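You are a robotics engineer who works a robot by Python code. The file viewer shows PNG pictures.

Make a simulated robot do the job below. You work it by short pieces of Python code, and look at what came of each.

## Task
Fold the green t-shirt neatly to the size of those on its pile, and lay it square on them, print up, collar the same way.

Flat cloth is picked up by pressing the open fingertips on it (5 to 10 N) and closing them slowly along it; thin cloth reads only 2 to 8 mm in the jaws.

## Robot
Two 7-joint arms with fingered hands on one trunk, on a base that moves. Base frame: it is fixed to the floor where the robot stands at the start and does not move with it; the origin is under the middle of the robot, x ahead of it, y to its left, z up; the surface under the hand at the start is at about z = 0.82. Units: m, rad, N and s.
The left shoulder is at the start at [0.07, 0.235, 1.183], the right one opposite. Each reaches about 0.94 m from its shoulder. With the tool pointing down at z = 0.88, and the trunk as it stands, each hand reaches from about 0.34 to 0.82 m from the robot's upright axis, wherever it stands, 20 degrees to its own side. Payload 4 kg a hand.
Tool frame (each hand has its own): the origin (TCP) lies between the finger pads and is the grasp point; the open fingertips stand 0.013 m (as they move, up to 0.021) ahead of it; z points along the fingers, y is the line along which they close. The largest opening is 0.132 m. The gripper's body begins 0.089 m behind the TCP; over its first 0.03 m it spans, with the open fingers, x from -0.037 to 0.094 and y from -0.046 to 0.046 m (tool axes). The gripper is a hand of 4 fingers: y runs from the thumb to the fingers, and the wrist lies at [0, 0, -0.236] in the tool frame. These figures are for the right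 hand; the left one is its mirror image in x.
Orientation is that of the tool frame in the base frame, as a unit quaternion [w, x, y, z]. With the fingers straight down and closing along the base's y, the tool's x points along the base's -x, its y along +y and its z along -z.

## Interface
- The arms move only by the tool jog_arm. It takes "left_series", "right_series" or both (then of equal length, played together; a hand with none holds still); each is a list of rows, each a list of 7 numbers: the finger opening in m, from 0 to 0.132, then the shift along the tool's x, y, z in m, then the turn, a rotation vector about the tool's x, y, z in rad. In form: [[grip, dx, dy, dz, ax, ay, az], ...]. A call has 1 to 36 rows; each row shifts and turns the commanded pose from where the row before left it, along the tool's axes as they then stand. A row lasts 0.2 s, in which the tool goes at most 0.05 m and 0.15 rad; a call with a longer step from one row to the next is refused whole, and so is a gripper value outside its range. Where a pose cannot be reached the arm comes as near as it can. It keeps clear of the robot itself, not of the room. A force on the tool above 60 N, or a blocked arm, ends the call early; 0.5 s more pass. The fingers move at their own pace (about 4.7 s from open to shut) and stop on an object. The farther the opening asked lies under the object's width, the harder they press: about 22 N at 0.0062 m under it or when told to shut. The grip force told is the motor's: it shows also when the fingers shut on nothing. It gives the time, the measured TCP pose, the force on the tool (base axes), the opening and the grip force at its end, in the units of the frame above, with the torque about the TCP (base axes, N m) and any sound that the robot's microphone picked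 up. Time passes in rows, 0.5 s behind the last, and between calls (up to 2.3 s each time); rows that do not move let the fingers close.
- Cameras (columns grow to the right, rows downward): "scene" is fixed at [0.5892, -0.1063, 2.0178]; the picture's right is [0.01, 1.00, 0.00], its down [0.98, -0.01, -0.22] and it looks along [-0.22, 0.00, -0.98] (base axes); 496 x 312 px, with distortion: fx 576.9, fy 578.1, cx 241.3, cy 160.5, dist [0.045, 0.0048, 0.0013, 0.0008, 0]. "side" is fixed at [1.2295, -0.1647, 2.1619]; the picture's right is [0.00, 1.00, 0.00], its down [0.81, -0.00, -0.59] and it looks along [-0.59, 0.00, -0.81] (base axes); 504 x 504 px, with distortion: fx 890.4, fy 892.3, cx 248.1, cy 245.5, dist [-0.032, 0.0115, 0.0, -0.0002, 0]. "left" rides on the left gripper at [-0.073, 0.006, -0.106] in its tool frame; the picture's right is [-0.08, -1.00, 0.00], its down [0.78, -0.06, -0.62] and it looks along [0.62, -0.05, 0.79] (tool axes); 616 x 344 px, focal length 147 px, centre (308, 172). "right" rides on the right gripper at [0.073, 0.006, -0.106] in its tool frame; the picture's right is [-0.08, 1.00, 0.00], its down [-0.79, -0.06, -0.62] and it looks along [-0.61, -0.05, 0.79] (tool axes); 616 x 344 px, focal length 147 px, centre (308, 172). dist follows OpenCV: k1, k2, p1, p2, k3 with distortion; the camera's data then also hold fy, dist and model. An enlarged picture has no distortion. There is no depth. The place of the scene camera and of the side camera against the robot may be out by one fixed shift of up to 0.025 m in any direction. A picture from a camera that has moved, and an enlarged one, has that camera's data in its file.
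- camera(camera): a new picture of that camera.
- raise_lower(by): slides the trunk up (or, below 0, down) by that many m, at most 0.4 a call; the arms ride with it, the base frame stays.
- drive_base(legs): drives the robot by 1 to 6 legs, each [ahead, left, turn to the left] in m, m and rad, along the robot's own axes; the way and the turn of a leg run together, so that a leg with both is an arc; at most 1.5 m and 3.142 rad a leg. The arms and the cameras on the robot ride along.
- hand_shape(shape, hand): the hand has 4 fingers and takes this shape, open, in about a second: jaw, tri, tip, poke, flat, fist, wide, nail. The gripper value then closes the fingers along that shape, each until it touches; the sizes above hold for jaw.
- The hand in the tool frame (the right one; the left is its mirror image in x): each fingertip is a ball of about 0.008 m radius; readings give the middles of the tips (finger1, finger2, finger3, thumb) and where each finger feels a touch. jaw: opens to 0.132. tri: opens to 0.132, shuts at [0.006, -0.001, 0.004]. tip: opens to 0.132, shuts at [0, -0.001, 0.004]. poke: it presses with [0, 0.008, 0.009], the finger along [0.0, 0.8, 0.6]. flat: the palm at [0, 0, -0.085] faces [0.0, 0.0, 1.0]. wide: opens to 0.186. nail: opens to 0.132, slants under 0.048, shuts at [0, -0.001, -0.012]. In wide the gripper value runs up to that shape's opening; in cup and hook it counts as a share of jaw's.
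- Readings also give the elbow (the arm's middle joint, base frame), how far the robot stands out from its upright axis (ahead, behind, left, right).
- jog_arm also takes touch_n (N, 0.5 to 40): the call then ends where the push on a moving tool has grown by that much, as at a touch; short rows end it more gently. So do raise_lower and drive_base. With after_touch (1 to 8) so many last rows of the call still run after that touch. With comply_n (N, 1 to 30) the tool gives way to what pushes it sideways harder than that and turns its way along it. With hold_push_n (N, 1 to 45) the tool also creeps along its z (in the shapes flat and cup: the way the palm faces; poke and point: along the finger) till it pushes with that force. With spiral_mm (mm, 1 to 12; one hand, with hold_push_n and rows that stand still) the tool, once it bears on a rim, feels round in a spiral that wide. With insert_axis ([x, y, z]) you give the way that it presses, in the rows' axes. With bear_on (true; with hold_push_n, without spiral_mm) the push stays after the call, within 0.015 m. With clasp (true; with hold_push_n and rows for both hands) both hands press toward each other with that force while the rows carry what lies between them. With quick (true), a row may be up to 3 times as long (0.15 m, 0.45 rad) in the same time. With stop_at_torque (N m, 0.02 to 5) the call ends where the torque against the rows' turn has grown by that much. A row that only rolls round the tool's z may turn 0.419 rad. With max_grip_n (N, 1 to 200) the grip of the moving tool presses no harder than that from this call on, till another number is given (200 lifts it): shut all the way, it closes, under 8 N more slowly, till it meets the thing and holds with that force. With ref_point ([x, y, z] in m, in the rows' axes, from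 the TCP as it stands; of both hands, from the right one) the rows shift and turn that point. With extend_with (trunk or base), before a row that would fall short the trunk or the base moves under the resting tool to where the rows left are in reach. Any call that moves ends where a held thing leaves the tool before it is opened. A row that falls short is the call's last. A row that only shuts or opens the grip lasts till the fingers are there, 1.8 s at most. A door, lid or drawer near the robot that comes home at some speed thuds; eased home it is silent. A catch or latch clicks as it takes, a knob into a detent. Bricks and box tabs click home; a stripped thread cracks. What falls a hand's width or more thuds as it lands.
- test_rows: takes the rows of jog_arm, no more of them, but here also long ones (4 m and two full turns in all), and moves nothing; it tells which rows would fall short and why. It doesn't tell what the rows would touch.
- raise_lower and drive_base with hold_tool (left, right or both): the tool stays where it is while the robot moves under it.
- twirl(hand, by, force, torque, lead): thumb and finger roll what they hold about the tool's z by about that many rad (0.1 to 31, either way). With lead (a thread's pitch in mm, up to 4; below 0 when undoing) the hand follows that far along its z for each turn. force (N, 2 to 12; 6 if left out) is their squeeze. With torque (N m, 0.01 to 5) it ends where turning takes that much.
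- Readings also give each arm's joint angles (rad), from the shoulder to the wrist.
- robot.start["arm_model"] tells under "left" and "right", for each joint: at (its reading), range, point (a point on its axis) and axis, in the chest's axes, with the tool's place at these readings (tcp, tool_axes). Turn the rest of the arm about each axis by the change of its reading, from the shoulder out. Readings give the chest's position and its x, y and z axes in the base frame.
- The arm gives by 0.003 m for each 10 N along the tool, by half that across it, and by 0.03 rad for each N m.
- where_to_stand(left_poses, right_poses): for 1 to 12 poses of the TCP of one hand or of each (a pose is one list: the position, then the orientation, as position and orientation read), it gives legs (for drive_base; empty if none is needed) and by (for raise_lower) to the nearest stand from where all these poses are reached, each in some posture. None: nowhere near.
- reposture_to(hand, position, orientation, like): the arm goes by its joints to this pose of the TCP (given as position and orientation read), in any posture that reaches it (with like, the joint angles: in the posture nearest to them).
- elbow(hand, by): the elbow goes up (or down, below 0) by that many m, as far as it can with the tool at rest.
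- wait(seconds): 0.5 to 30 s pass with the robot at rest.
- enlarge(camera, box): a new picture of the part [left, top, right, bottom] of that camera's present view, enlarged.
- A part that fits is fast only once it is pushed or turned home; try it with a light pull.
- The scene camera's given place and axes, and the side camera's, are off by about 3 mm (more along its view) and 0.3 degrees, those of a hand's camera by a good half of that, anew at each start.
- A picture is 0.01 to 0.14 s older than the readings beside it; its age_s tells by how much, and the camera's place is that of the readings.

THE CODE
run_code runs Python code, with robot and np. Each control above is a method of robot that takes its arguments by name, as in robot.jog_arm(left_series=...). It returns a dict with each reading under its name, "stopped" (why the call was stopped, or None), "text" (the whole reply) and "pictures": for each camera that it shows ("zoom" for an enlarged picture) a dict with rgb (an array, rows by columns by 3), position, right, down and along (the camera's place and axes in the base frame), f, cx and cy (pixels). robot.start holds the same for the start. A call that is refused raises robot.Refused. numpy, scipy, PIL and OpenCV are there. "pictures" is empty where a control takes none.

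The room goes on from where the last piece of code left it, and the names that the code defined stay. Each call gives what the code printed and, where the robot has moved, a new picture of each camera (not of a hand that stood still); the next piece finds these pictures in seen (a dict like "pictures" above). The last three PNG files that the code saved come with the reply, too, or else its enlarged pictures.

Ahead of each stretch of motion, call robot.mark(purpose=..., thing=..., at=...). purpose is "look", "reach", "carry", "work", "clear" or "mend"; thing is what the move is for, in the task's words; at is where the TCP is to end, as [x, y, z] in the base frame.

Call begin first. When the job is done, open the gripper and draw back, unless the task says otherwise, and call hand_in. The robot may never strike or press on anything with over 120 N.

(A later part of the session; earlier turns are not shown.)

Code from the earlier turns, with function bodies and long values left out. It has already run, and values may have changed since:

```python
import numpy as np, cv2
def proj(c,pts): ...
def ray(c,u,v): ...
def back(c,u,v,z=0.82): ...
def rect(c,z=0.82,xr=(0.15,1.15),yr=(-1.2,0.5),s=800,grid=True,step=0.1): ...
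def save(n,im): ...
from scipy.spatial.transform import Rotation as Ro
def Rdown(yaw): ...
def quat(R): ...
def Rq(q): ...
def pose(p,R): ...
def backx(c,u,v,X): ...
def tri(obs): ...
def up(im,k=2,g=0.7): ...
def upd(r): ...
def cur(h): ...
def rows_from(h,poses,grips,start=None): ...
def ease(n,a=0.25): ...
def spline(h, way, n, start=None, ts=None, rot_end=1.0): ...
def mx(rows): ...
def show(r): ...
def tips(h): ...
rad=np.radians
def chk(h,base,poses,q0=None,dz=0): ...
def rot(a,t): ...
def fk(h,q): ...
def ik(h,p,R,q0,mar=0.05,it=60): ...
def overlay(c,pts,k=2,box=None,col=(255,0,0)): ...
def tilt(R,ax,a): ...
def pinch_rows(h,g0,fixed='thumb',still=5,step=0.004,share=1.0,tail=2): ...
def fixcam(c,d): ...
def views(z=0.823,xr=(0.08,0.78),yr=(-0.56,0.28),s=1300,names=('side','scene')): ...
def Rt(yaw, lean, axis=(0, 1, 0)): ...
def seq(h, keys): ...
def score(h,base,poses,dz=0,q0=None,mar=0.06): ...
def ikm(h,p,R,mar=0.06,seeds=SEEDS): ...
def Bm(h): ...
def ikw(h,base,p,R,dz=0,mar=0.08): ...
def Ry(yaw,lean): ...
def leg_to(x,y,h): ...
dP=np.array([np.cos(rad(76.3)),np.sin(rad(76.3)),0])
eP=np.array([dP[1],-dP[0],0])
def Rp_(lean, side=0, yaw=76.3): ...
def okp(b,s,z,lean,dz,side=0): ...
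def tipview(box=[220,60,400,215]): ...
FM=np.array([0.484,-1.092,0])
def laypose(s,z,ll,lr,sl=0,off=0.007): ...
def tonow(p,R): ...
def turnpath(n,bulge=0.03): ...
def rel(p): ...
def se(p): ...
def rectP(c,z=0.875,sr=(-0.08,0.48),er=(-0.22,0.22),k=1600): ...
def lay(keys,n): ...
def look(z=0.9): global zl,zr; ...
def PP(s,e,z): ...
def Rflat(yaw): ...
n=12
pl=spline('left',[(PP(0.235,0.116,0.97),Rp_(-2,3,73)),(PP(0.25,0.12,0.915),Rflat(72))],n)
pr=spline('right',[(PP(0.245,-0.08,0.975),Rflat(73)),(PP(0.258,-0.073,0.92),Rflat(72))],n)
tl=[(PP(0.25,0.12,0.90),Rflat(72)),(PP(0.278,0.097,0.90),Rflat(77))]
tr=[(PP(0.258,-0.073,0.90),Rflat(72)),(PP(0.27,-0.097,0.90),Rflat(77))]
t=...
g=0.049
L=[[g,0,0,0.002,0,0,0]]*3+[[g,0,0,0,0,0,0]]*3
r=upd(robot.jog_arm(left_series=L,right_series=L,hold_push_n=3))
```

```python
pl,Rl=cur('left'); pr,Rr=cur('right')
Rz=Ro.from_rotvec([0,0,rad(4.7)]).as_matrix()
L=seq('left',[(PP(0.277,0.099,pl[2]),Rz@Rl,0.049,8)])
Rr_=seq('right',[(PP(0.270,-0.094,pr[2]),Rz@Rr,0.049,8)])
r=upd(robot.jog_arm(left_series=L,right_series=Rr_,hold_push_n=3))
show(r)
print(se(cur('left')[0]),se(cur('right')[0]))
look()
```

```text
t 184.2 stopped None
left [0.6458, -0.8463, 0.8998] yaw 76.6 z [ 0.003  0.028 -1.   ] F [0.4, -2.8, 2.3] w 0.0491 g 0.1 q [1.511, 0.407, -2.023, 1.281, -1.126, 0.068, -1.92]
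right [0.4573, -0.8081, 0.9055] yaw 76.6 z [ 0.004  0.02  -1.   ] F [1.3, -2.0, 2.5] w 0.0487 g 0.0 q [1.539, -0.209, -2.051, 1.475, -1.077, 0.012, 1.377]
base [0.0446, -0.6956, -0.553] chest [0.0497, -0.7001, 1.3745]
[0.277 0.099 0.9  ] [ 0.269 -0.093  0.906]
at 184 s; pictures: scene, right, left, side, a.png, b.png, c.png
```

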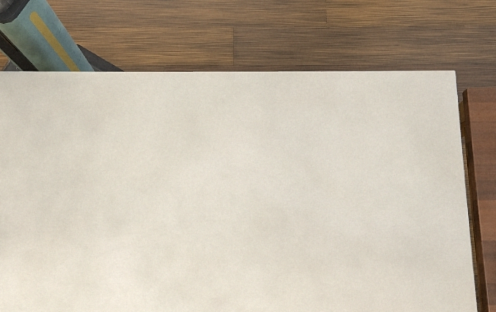

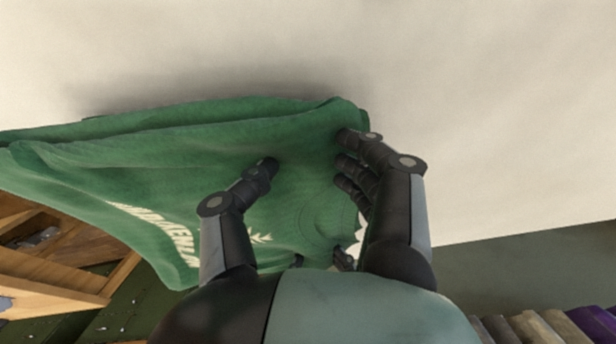

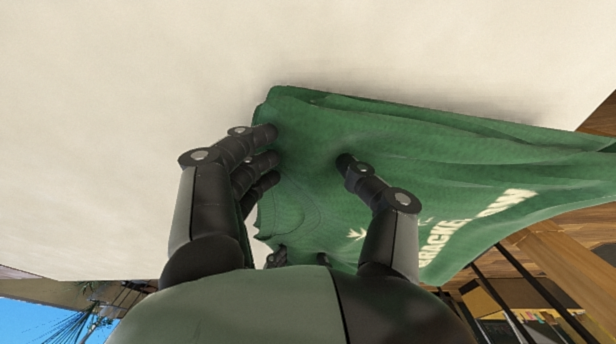

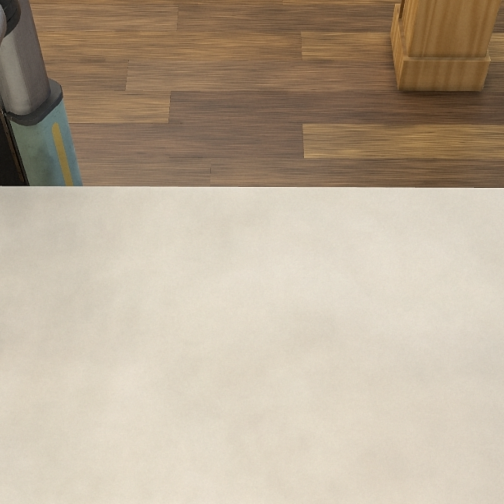

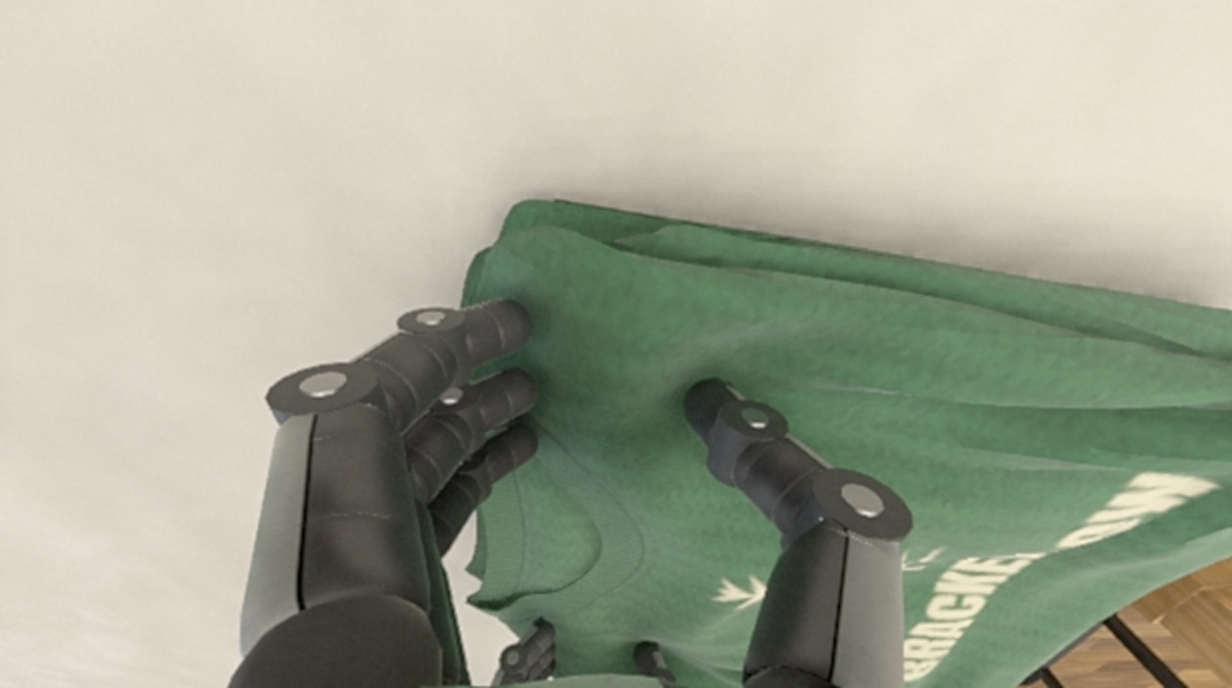

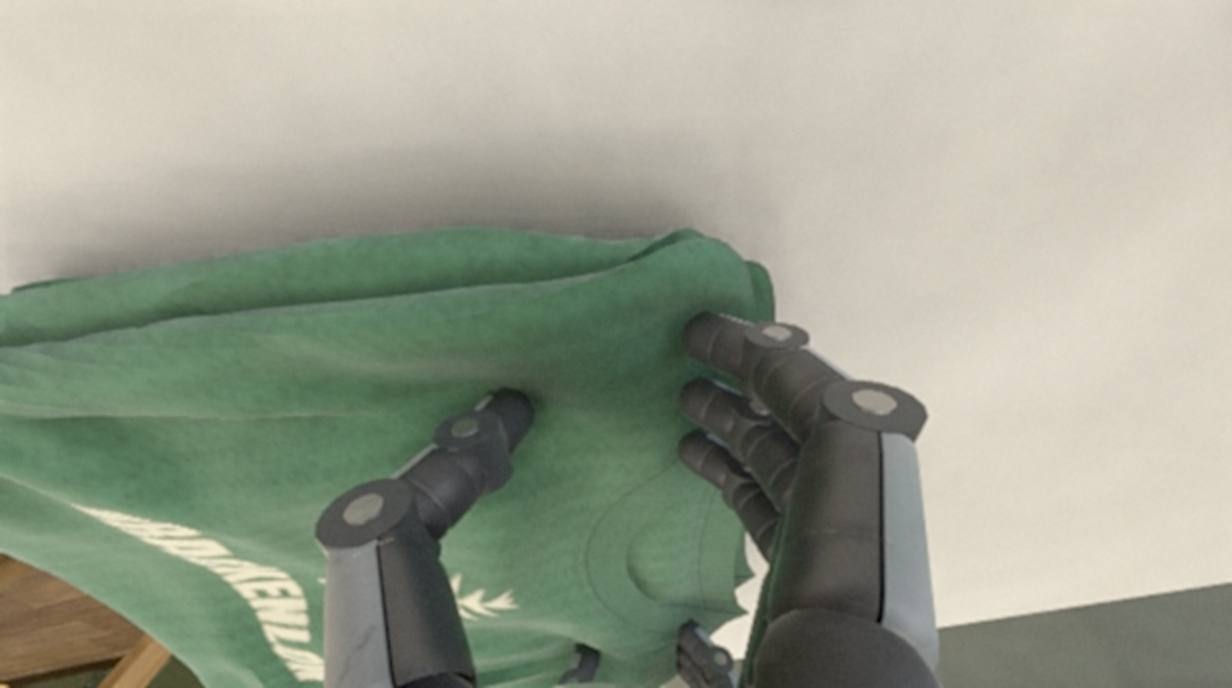

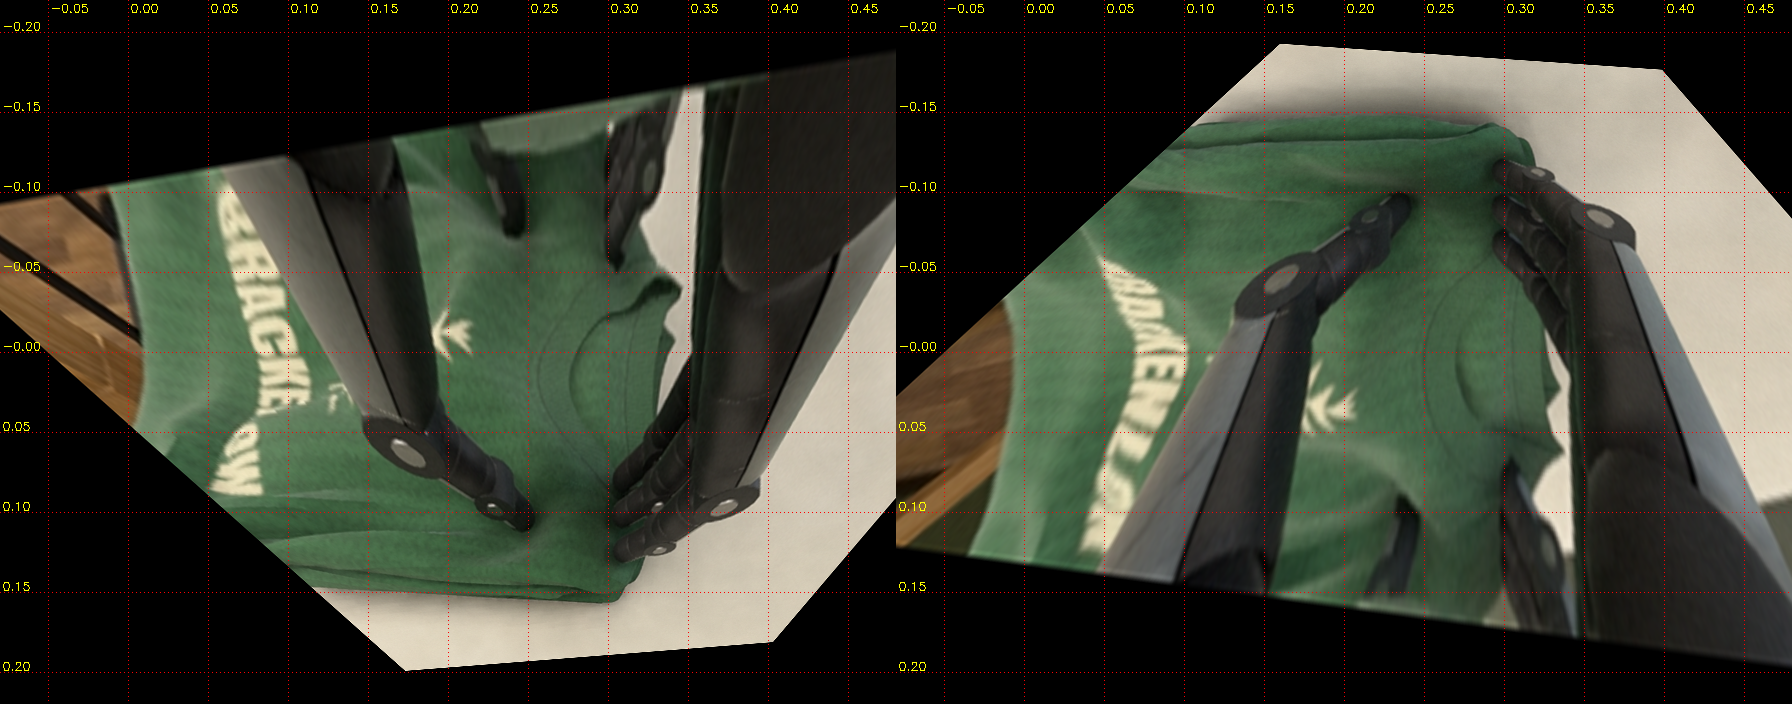

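```python
pl,Rl=cur('left'); pr,Rr=cur('right')
tl=PP(0.24,0.10,1.13); tr=PP(0.22,-0.10,1.13)
robot.mark(purpose='clear',thing='folded green t-shirt on its pile',at=[float(v) for v in tl])
up_=np.array([0,0,1.0])
L=seq('left',[(pl+up_*0.012,Rl,0.049,1),(pl+up_*0.04,Rl,0.049,1),(tl,Rl,0.10,6)])
R_=seq('right',[(pr+up_*0.012,Rr,0.049,1),(pr+up_*0.04,Rr,0.049,1),(tr,Rr,0.10,6)])
print(robot.test_rows(left_series=L,right_series=R_)['text'][:800])
```

```text
every row is in reach
left fingertips at the last pose, as now bent (base frame): [[0.668, -0.856, 1.125], [0.645, -0.852, 1.125], [0.623, -0.846, 1.125], [0.63, -0.916, 1.124]]
right fingertips at the last pose, as now bent (base frame): [[0.423, -0.818, 1.124], [0.446, -0.823, 1.123], [0.468, -0.828, 1.125], [0.431, -0.888, 1.124]]
at 184 s; pictures: scene, side
```

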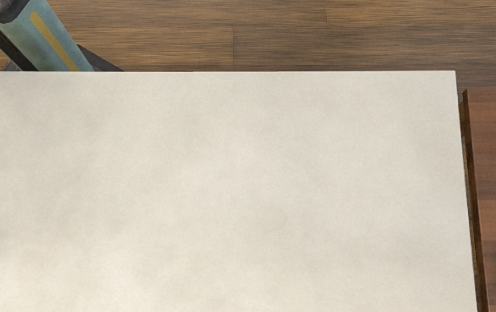

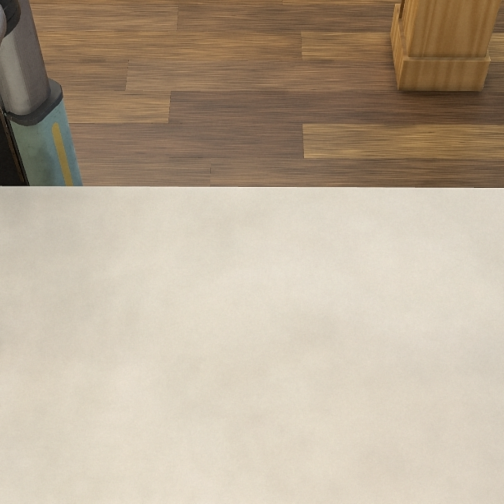

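```python
r=upd(robot.jog_arm(left_series=L,right_series=R_))
show(r)
look()
```

```text
t 188.2 stopped None
left [0.6387, -0.8832, 1.1292] yaw 76.6 z [ 0.002  0.036 -0.999] F [-0.3, -0.5, -0.1] w 0.0905 g 0.0 q [2.023, 0.325, -2.131, 1.429, -1.265, 0.471, -1.777]
right [0.4383, -0.8559, 1.1293] yaw 77.0 z [ 0.006  0.021 -1.   ] F [-0.2, -0.3, 0.1] w 0.0914 g 0.0 q [1.995, 0.031, -1.799, 1.824, -1.23, 0.354, 1.485]
base [0.0445, -0.6956, -0.553] chest [0.05, -0.7001, 1.3748]
at 188 s; pictures: scene, right, left, side, a.png, b.png, c.png
```

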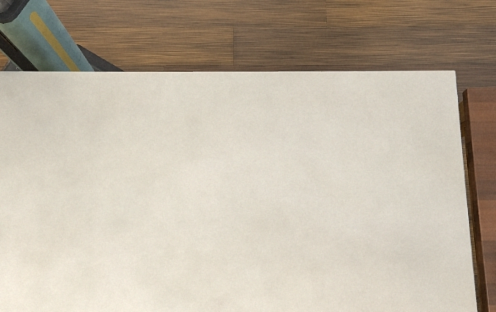

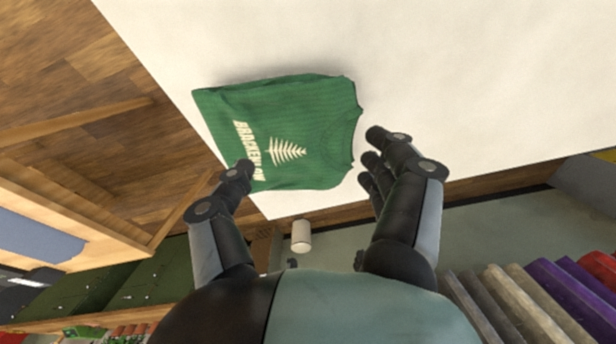

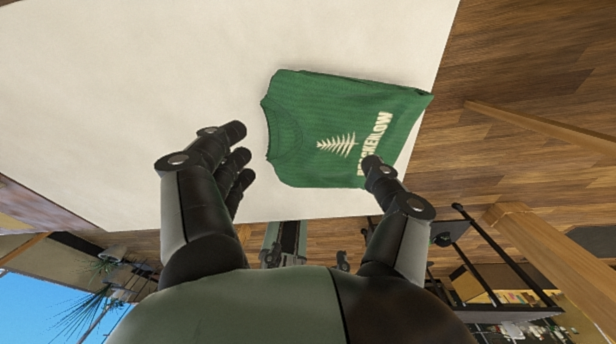

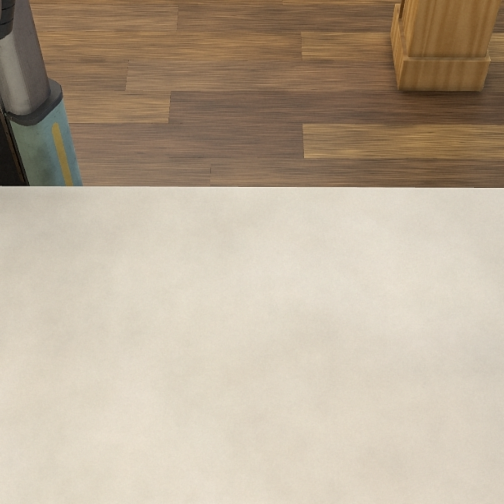

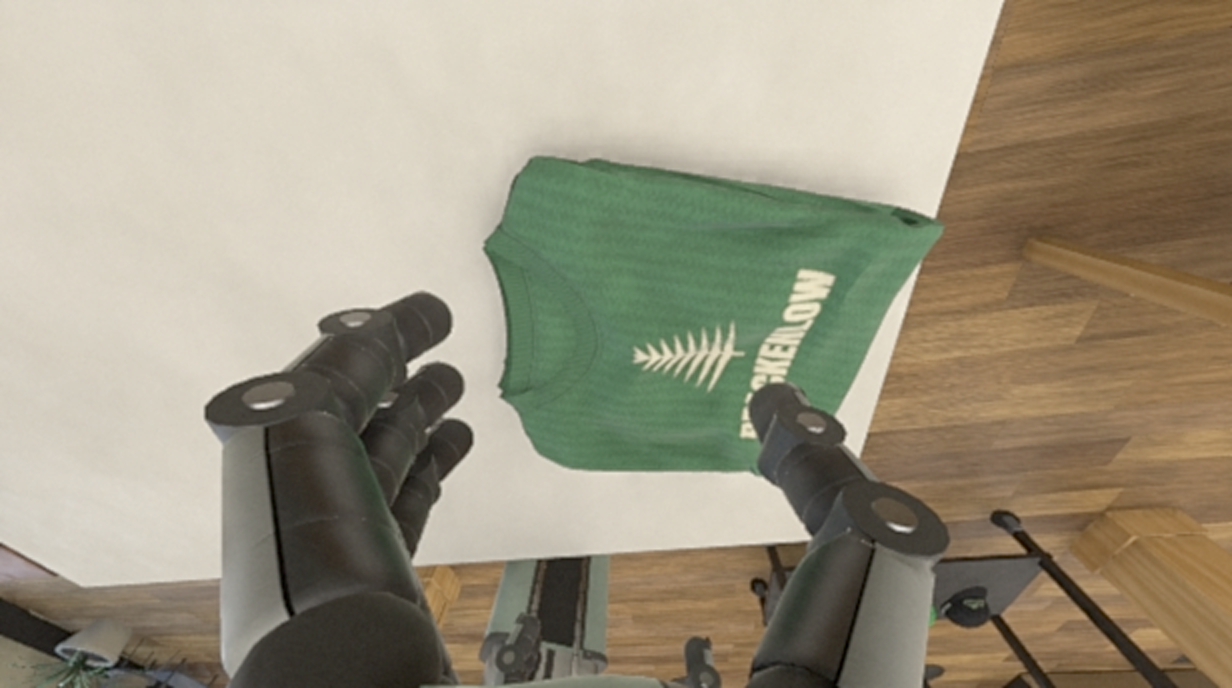

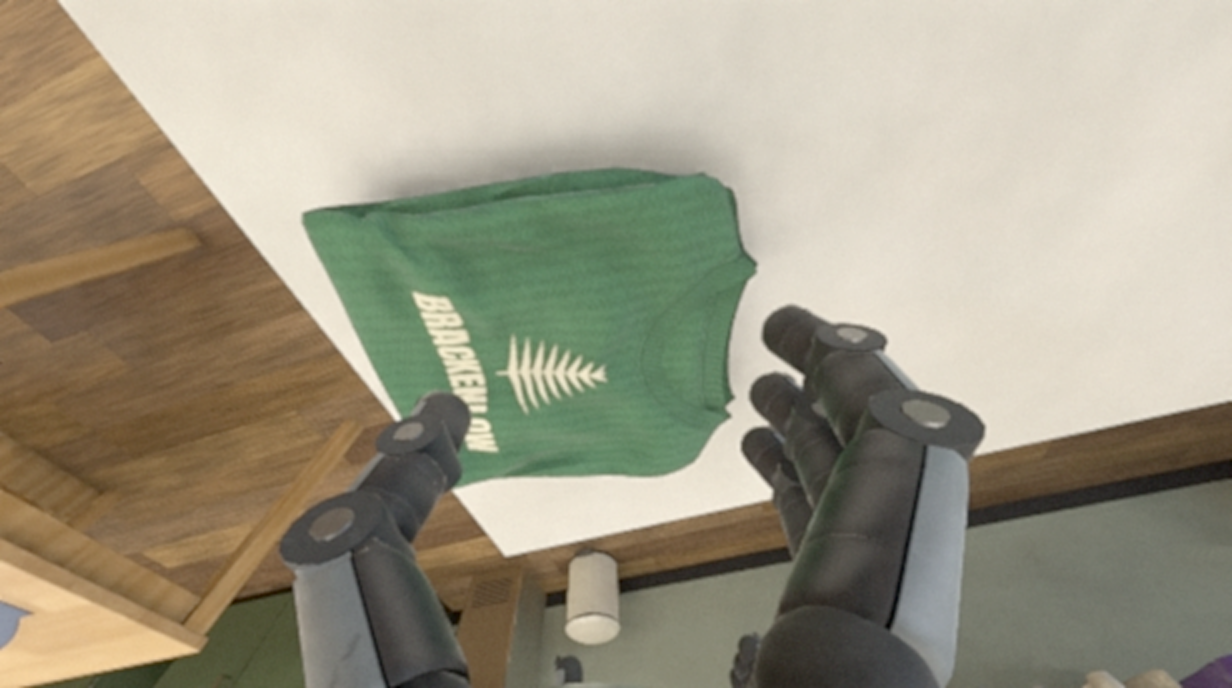

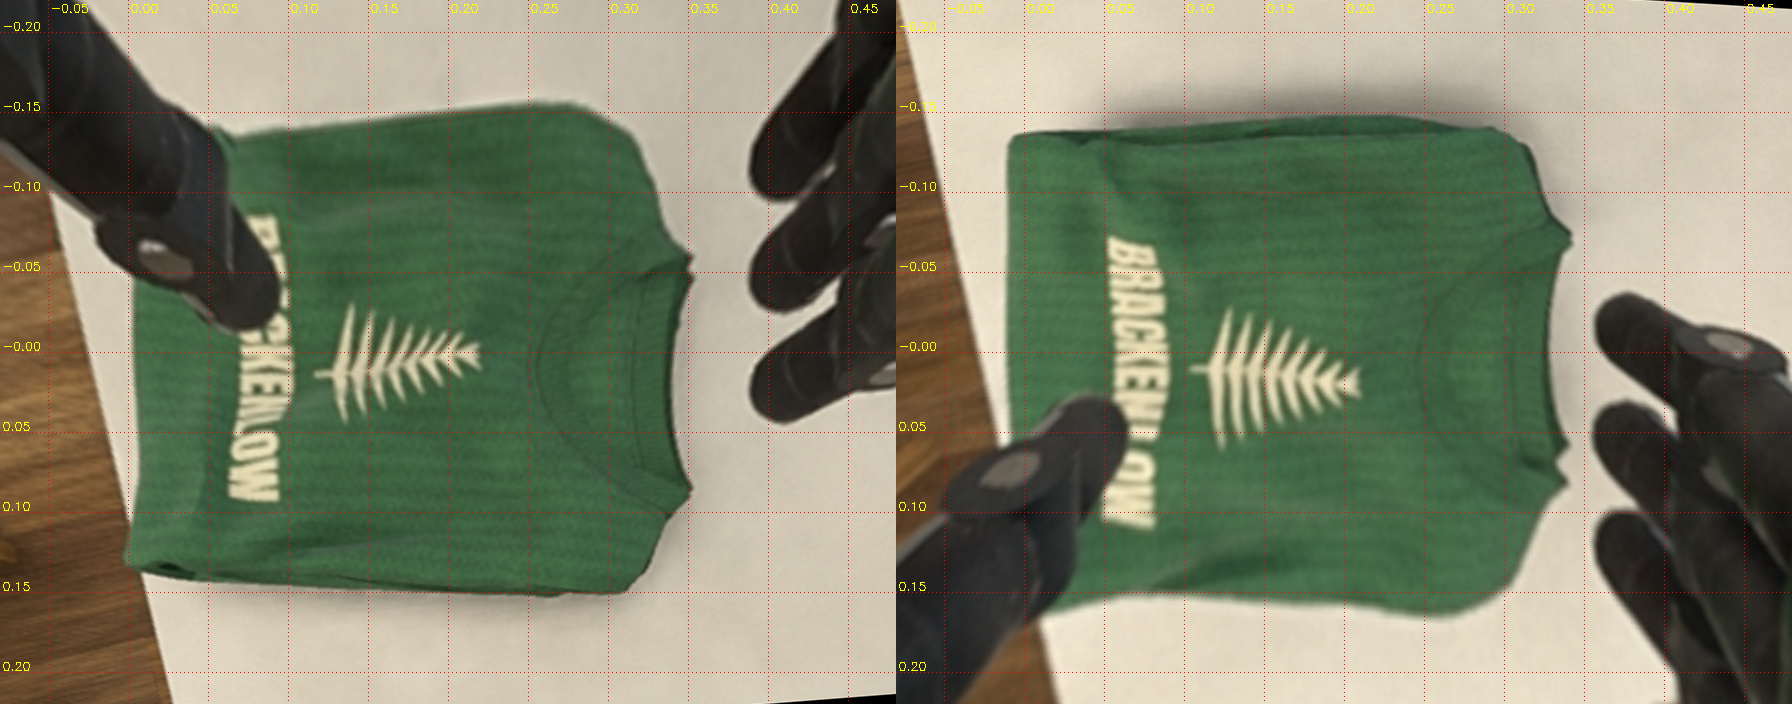

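```python
z1=robot.enlarge(camera='left',box=[250,55,445,200])['pictures']['zoom']
z2=robot.enlarge(camera='right',box=[180,55,375,200])['pictures']['zoom']
print(z1['rgb'].shape,z2['rgb'].shape)
save('a.png',up(z1['rgb'],3)); save('b.png',up(z2['rgb'],3))
```

```text
(344, 616, 3) (344, 616, 3)
at 188 s; pictures: a.png, b.png
```

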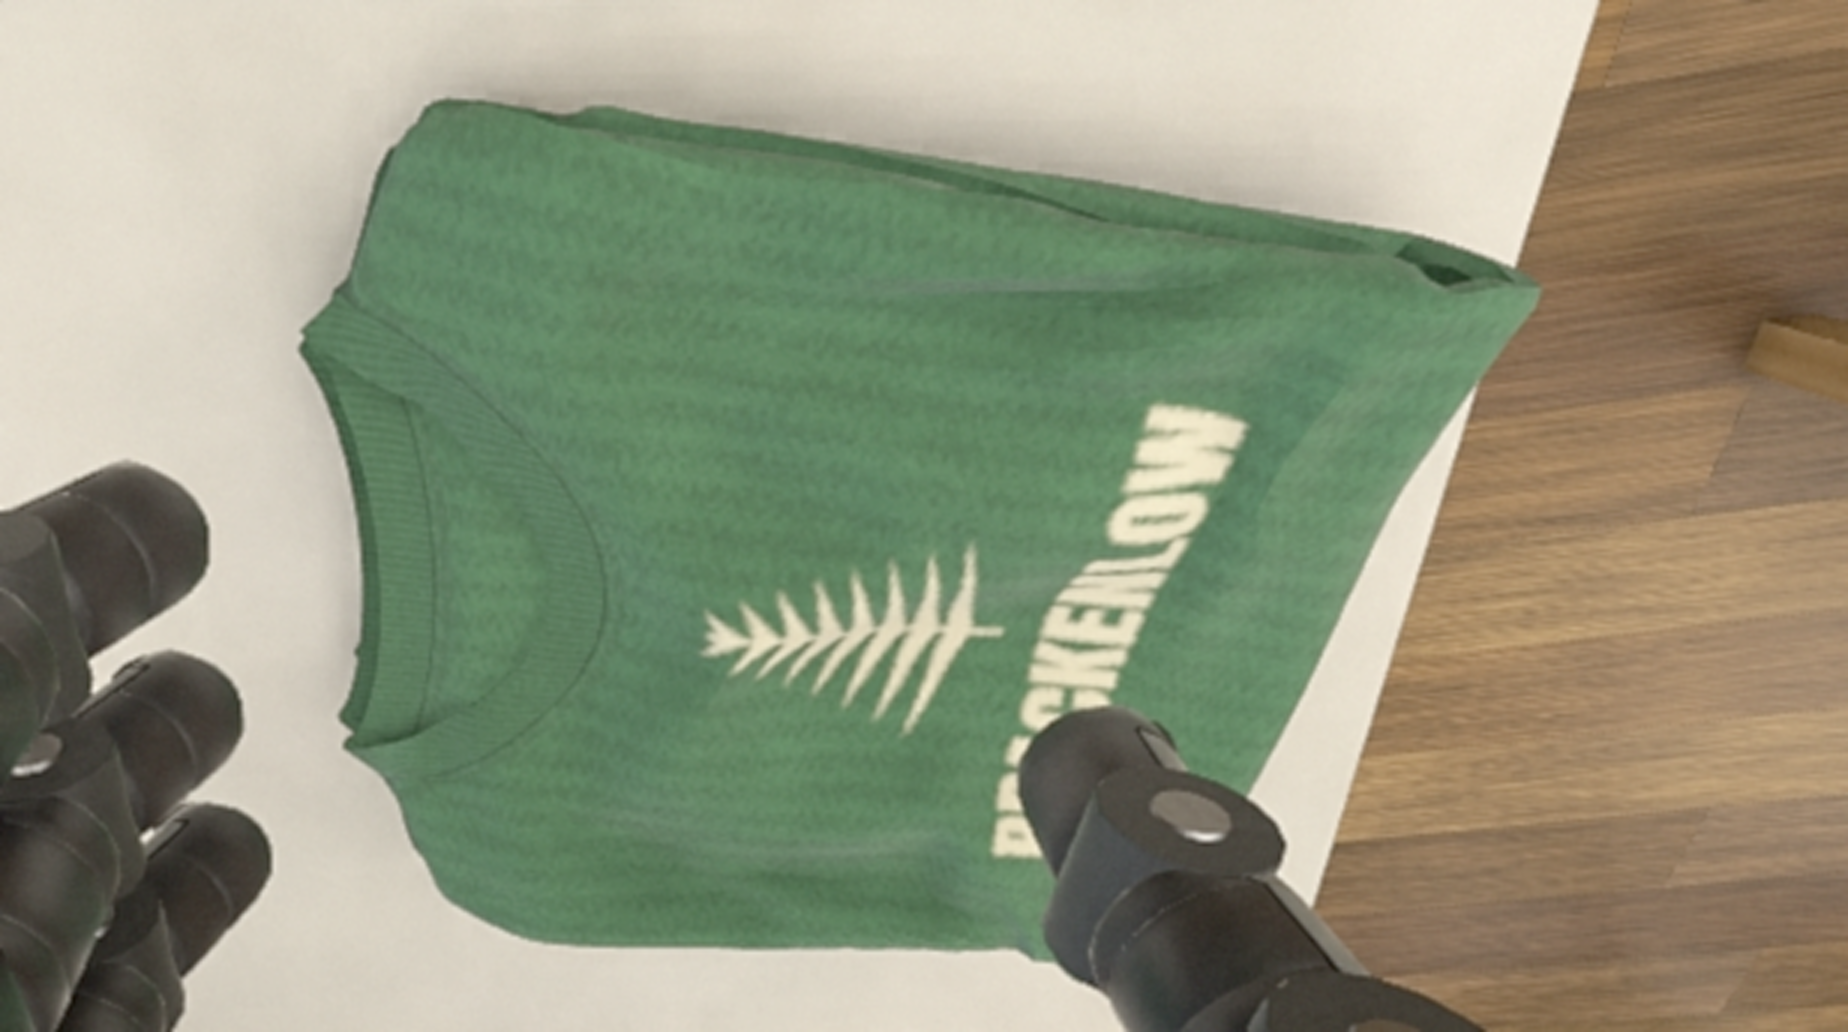

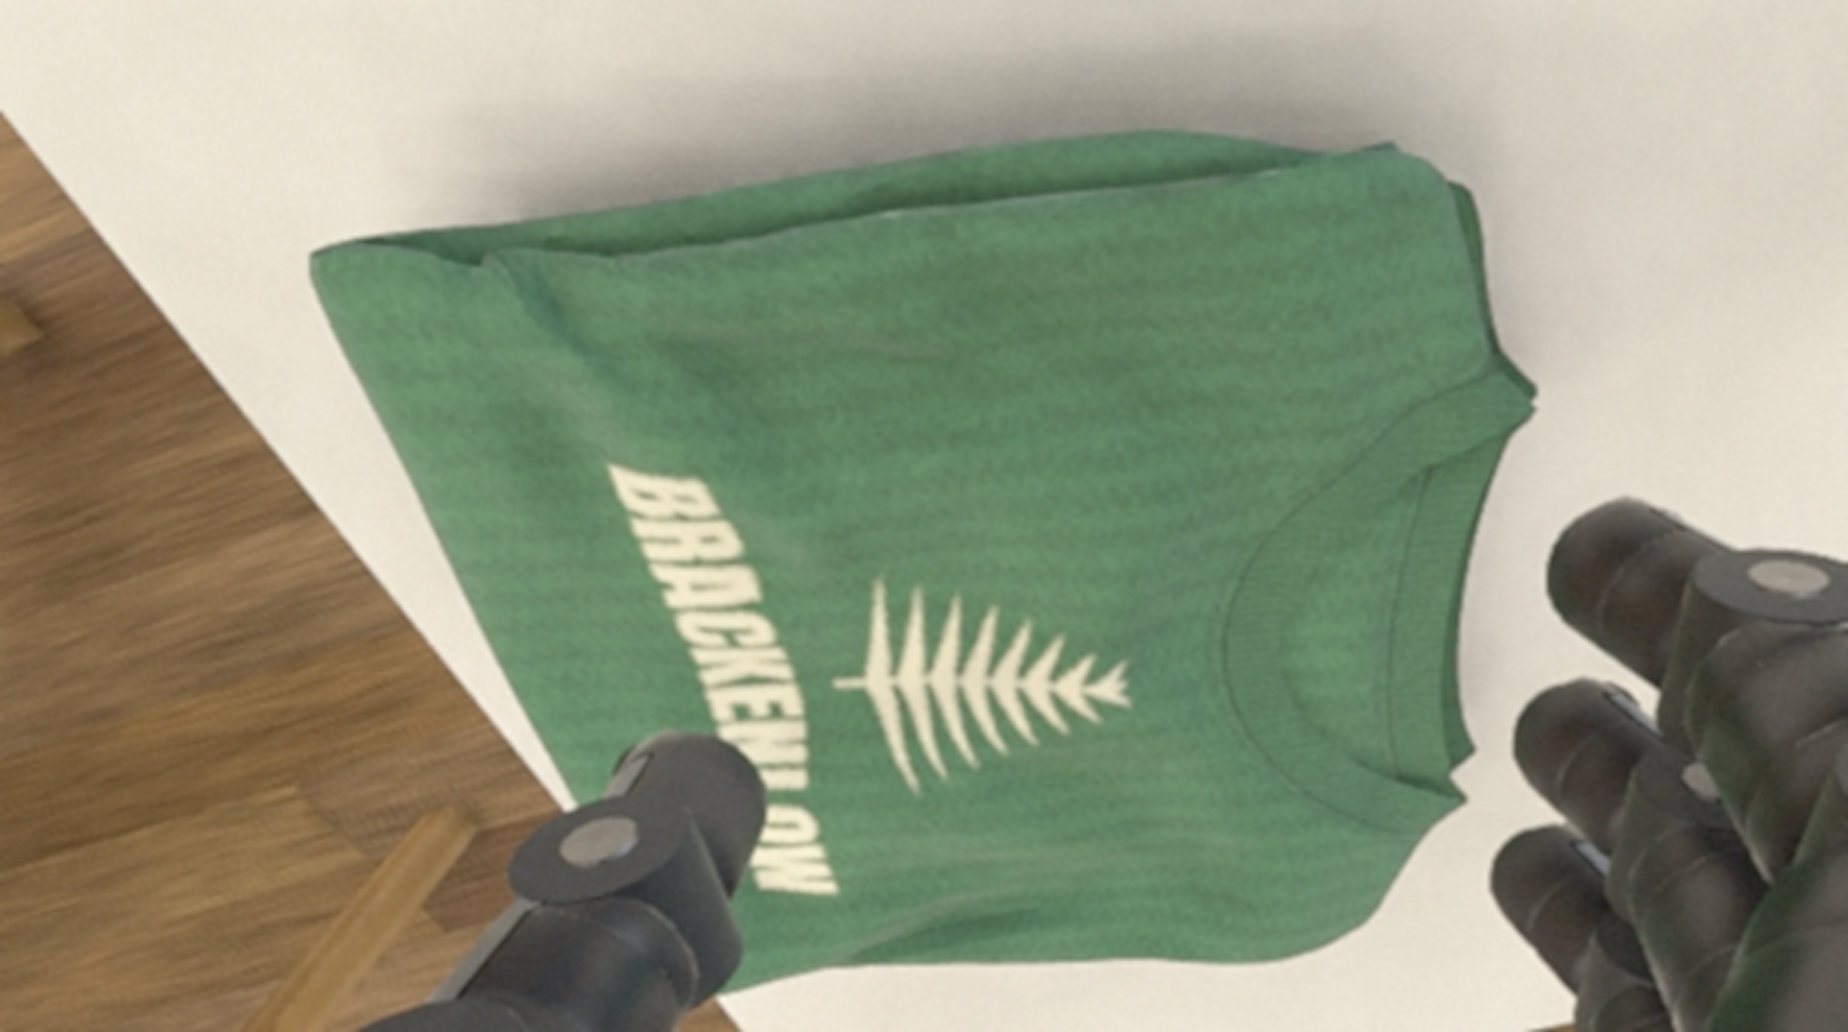

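```python
P={'far collar tip':((302,332),(1466,799)),'near collar tip':((345,745),(1534,408)),'tree top':((708,636),(1128,684)),'tree foot':((1001,632),(836,684)),
   'W top':((1151,405),(836,893)),'B top':((995,857),(700,477)),'collar bottom':((606,600),(1224,650))}
for k,(a,b) in P.items():
    p=tri([(z1,a[0]/3,a[1]/3),(z2,b[0]/3,b[1]/3)]); print(k,se(p))
for k,(c,u,v,z) in {'far fold corner':(z1,1538,288,0.905),'far shoulder':(z1,440,100,0.895),'near fold corner':(z2,312,256,0.905),'near shoulder':(z2,1420,160,0.895),'near bulge':(z2,1160,130,0.89)}.items():
    print(k,se(back(c,u/3,v/3,z)))
```

```text
far collar tip [0.348 0.088 0.894]
near collar tip [ 0.351 -0.065  0.891]
tree top [0.215 0.01  0.917]
tree foot [0.11  0.011 0.898]
W top [0.093 0.095 0.915]
B top [ 0.093 -0.073  0.92 ]
collar bottom [0.25  0.01  0.897]
far fold corner [0.001 0.133 0.905]
far shoulder [0.308 0.15  0.895]
near fold corner [-0.003 -0.135  0.905]
near shoulder [ 0.303 -0.136  0.895]
near bulge [ 0.232 -0.147  0.89 ]
at 188 s; pictures: none, as the robot has not moved
```

```python
import cv2
from scipy.ndimage import gaussian_filter
def proj_(c,Pw):
    d=Pw-np.array(c['position']); x=d@np.array(c['right']); y=d@np.array(c['down']); z=d@np.array(c['along'])
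    return c['cx']+c['f']*x/z, c['cy']+c['f']*y/z
S,E=np.meshgrid(np.arange(-0.03,0.38,0.001),np.arange(-0.17,0.18,0.001))
def rect(c,z,ds=0):
    Pw=FM[None,None,:]+(S[...,None]+ds)*dP+E[...,None]*eP+np.array([0,0,z])
    u,v=proj_(c,Pw)
    return cv2.remap(c['rgb'],u.astype(np.float32),v.astype(np.float32),cv2.INTER_CUBIC)
def hp(im):
    g=np.log(im.astype(float).mean(2)+5); h=gaussian_filter(g,0.8)-gaussian_filter(g,4)
    return h/np.sqrt(gaussian_filter(h*h,5)+1e-6)
zs=np.arange(0.875,0.95,0.001)
best=None
for ds in (0.006,0.008,0.010,0.012,0.014):
    C=np.array([gaussian_filter(hp(rect(z1,z,ds/2))*hp(rect(z2,z,-ds/2)),8) for z in zs])
    sc=C.max(0)[60:290,80:330].mean(); print(ds,sc)
    if best is None or sc>best[0]: best=(sc,ds,C)
sc,ds,C=best; H=zs[C.argmax(0)]; Q=C.max(0)
print('ds',ds)
print('      '+' '.join('%5.2f'%s for s in np.arange(0.01,0.34,0.03)))
for e in np.arange(-0.12,0.14,0.03):
    i=int(round((e+0.17)/0.001))
    print('%5.2f '%e+' '.join(('%5.3f'%H[i,int(round((s+0.03)/0.001))] if Q[i,int(round((s+0.03)/0.001))]>0.3 else '  -  ') for s in np.arange(0.01,0.34,0.03)))
vis=cv2.applyColorMap(((H-0.875)/0.075*255).astype(np.uint8),cv2.COLORMAP_JET)[...,::-1].copy(); vis[Q<0.3]=0
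save('a.png',up(np.hstack([vis,rect(z1,0.905),rect(z2,0.905)]),1))
```

```text
0.006 0.3085806373749898
0.008 0.34797786362367833
0.01 0.42261925039619064
0.012 0.3953346089869435
0.014 0.34845467407769637
ds 0.01
       0.01  0.04  0.07  0.10  0.13  0.16  0.19  0.22  0.25  0.28  0.31  0.34
-0.12   -     -     -     -     -   0.925   -     -   0.937 0.877   -     -  
-0.09   -     -     -     -   0.907 0.892 0.878 0.875 0.884   -     -   0.881
-0.06 0.878   -     -   0.917 0.914 0.888 0.915 0.916 0.938 0.904   -     -  
-0.03 0.879   -     -   0.905 0.899   -     -   0.917   -   0.899 0.896 0.875
 0.00 0.875   -   0.897 0.913 0.897 0.900   -     -   0.901 0.896 0.896 0.878
 0.03 0.878   -   0.898 0.898 0.914 0.916 0.917 0.914 0.903 0.897 0.884 0.875
 0.06   -     -     -   0.916 0.918 0.917 0.910 0.908 0.910   -   0.897 0.875
 0.09   -     -   0.914 0.916 0.914 0.877 0.887 0.907 0.887 0.914   -   0.894
 0.12   -     -     -   0.896 0.929 0.934 0.888 0.886 0.920 0.877   -     -
at 188 s; pictures: a.png
```

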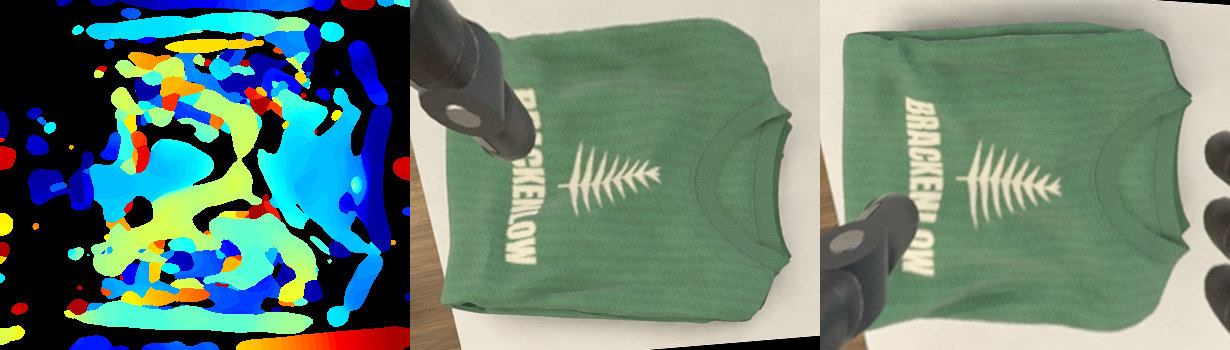

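Request:
hand_in()

```text
Handed in.
```

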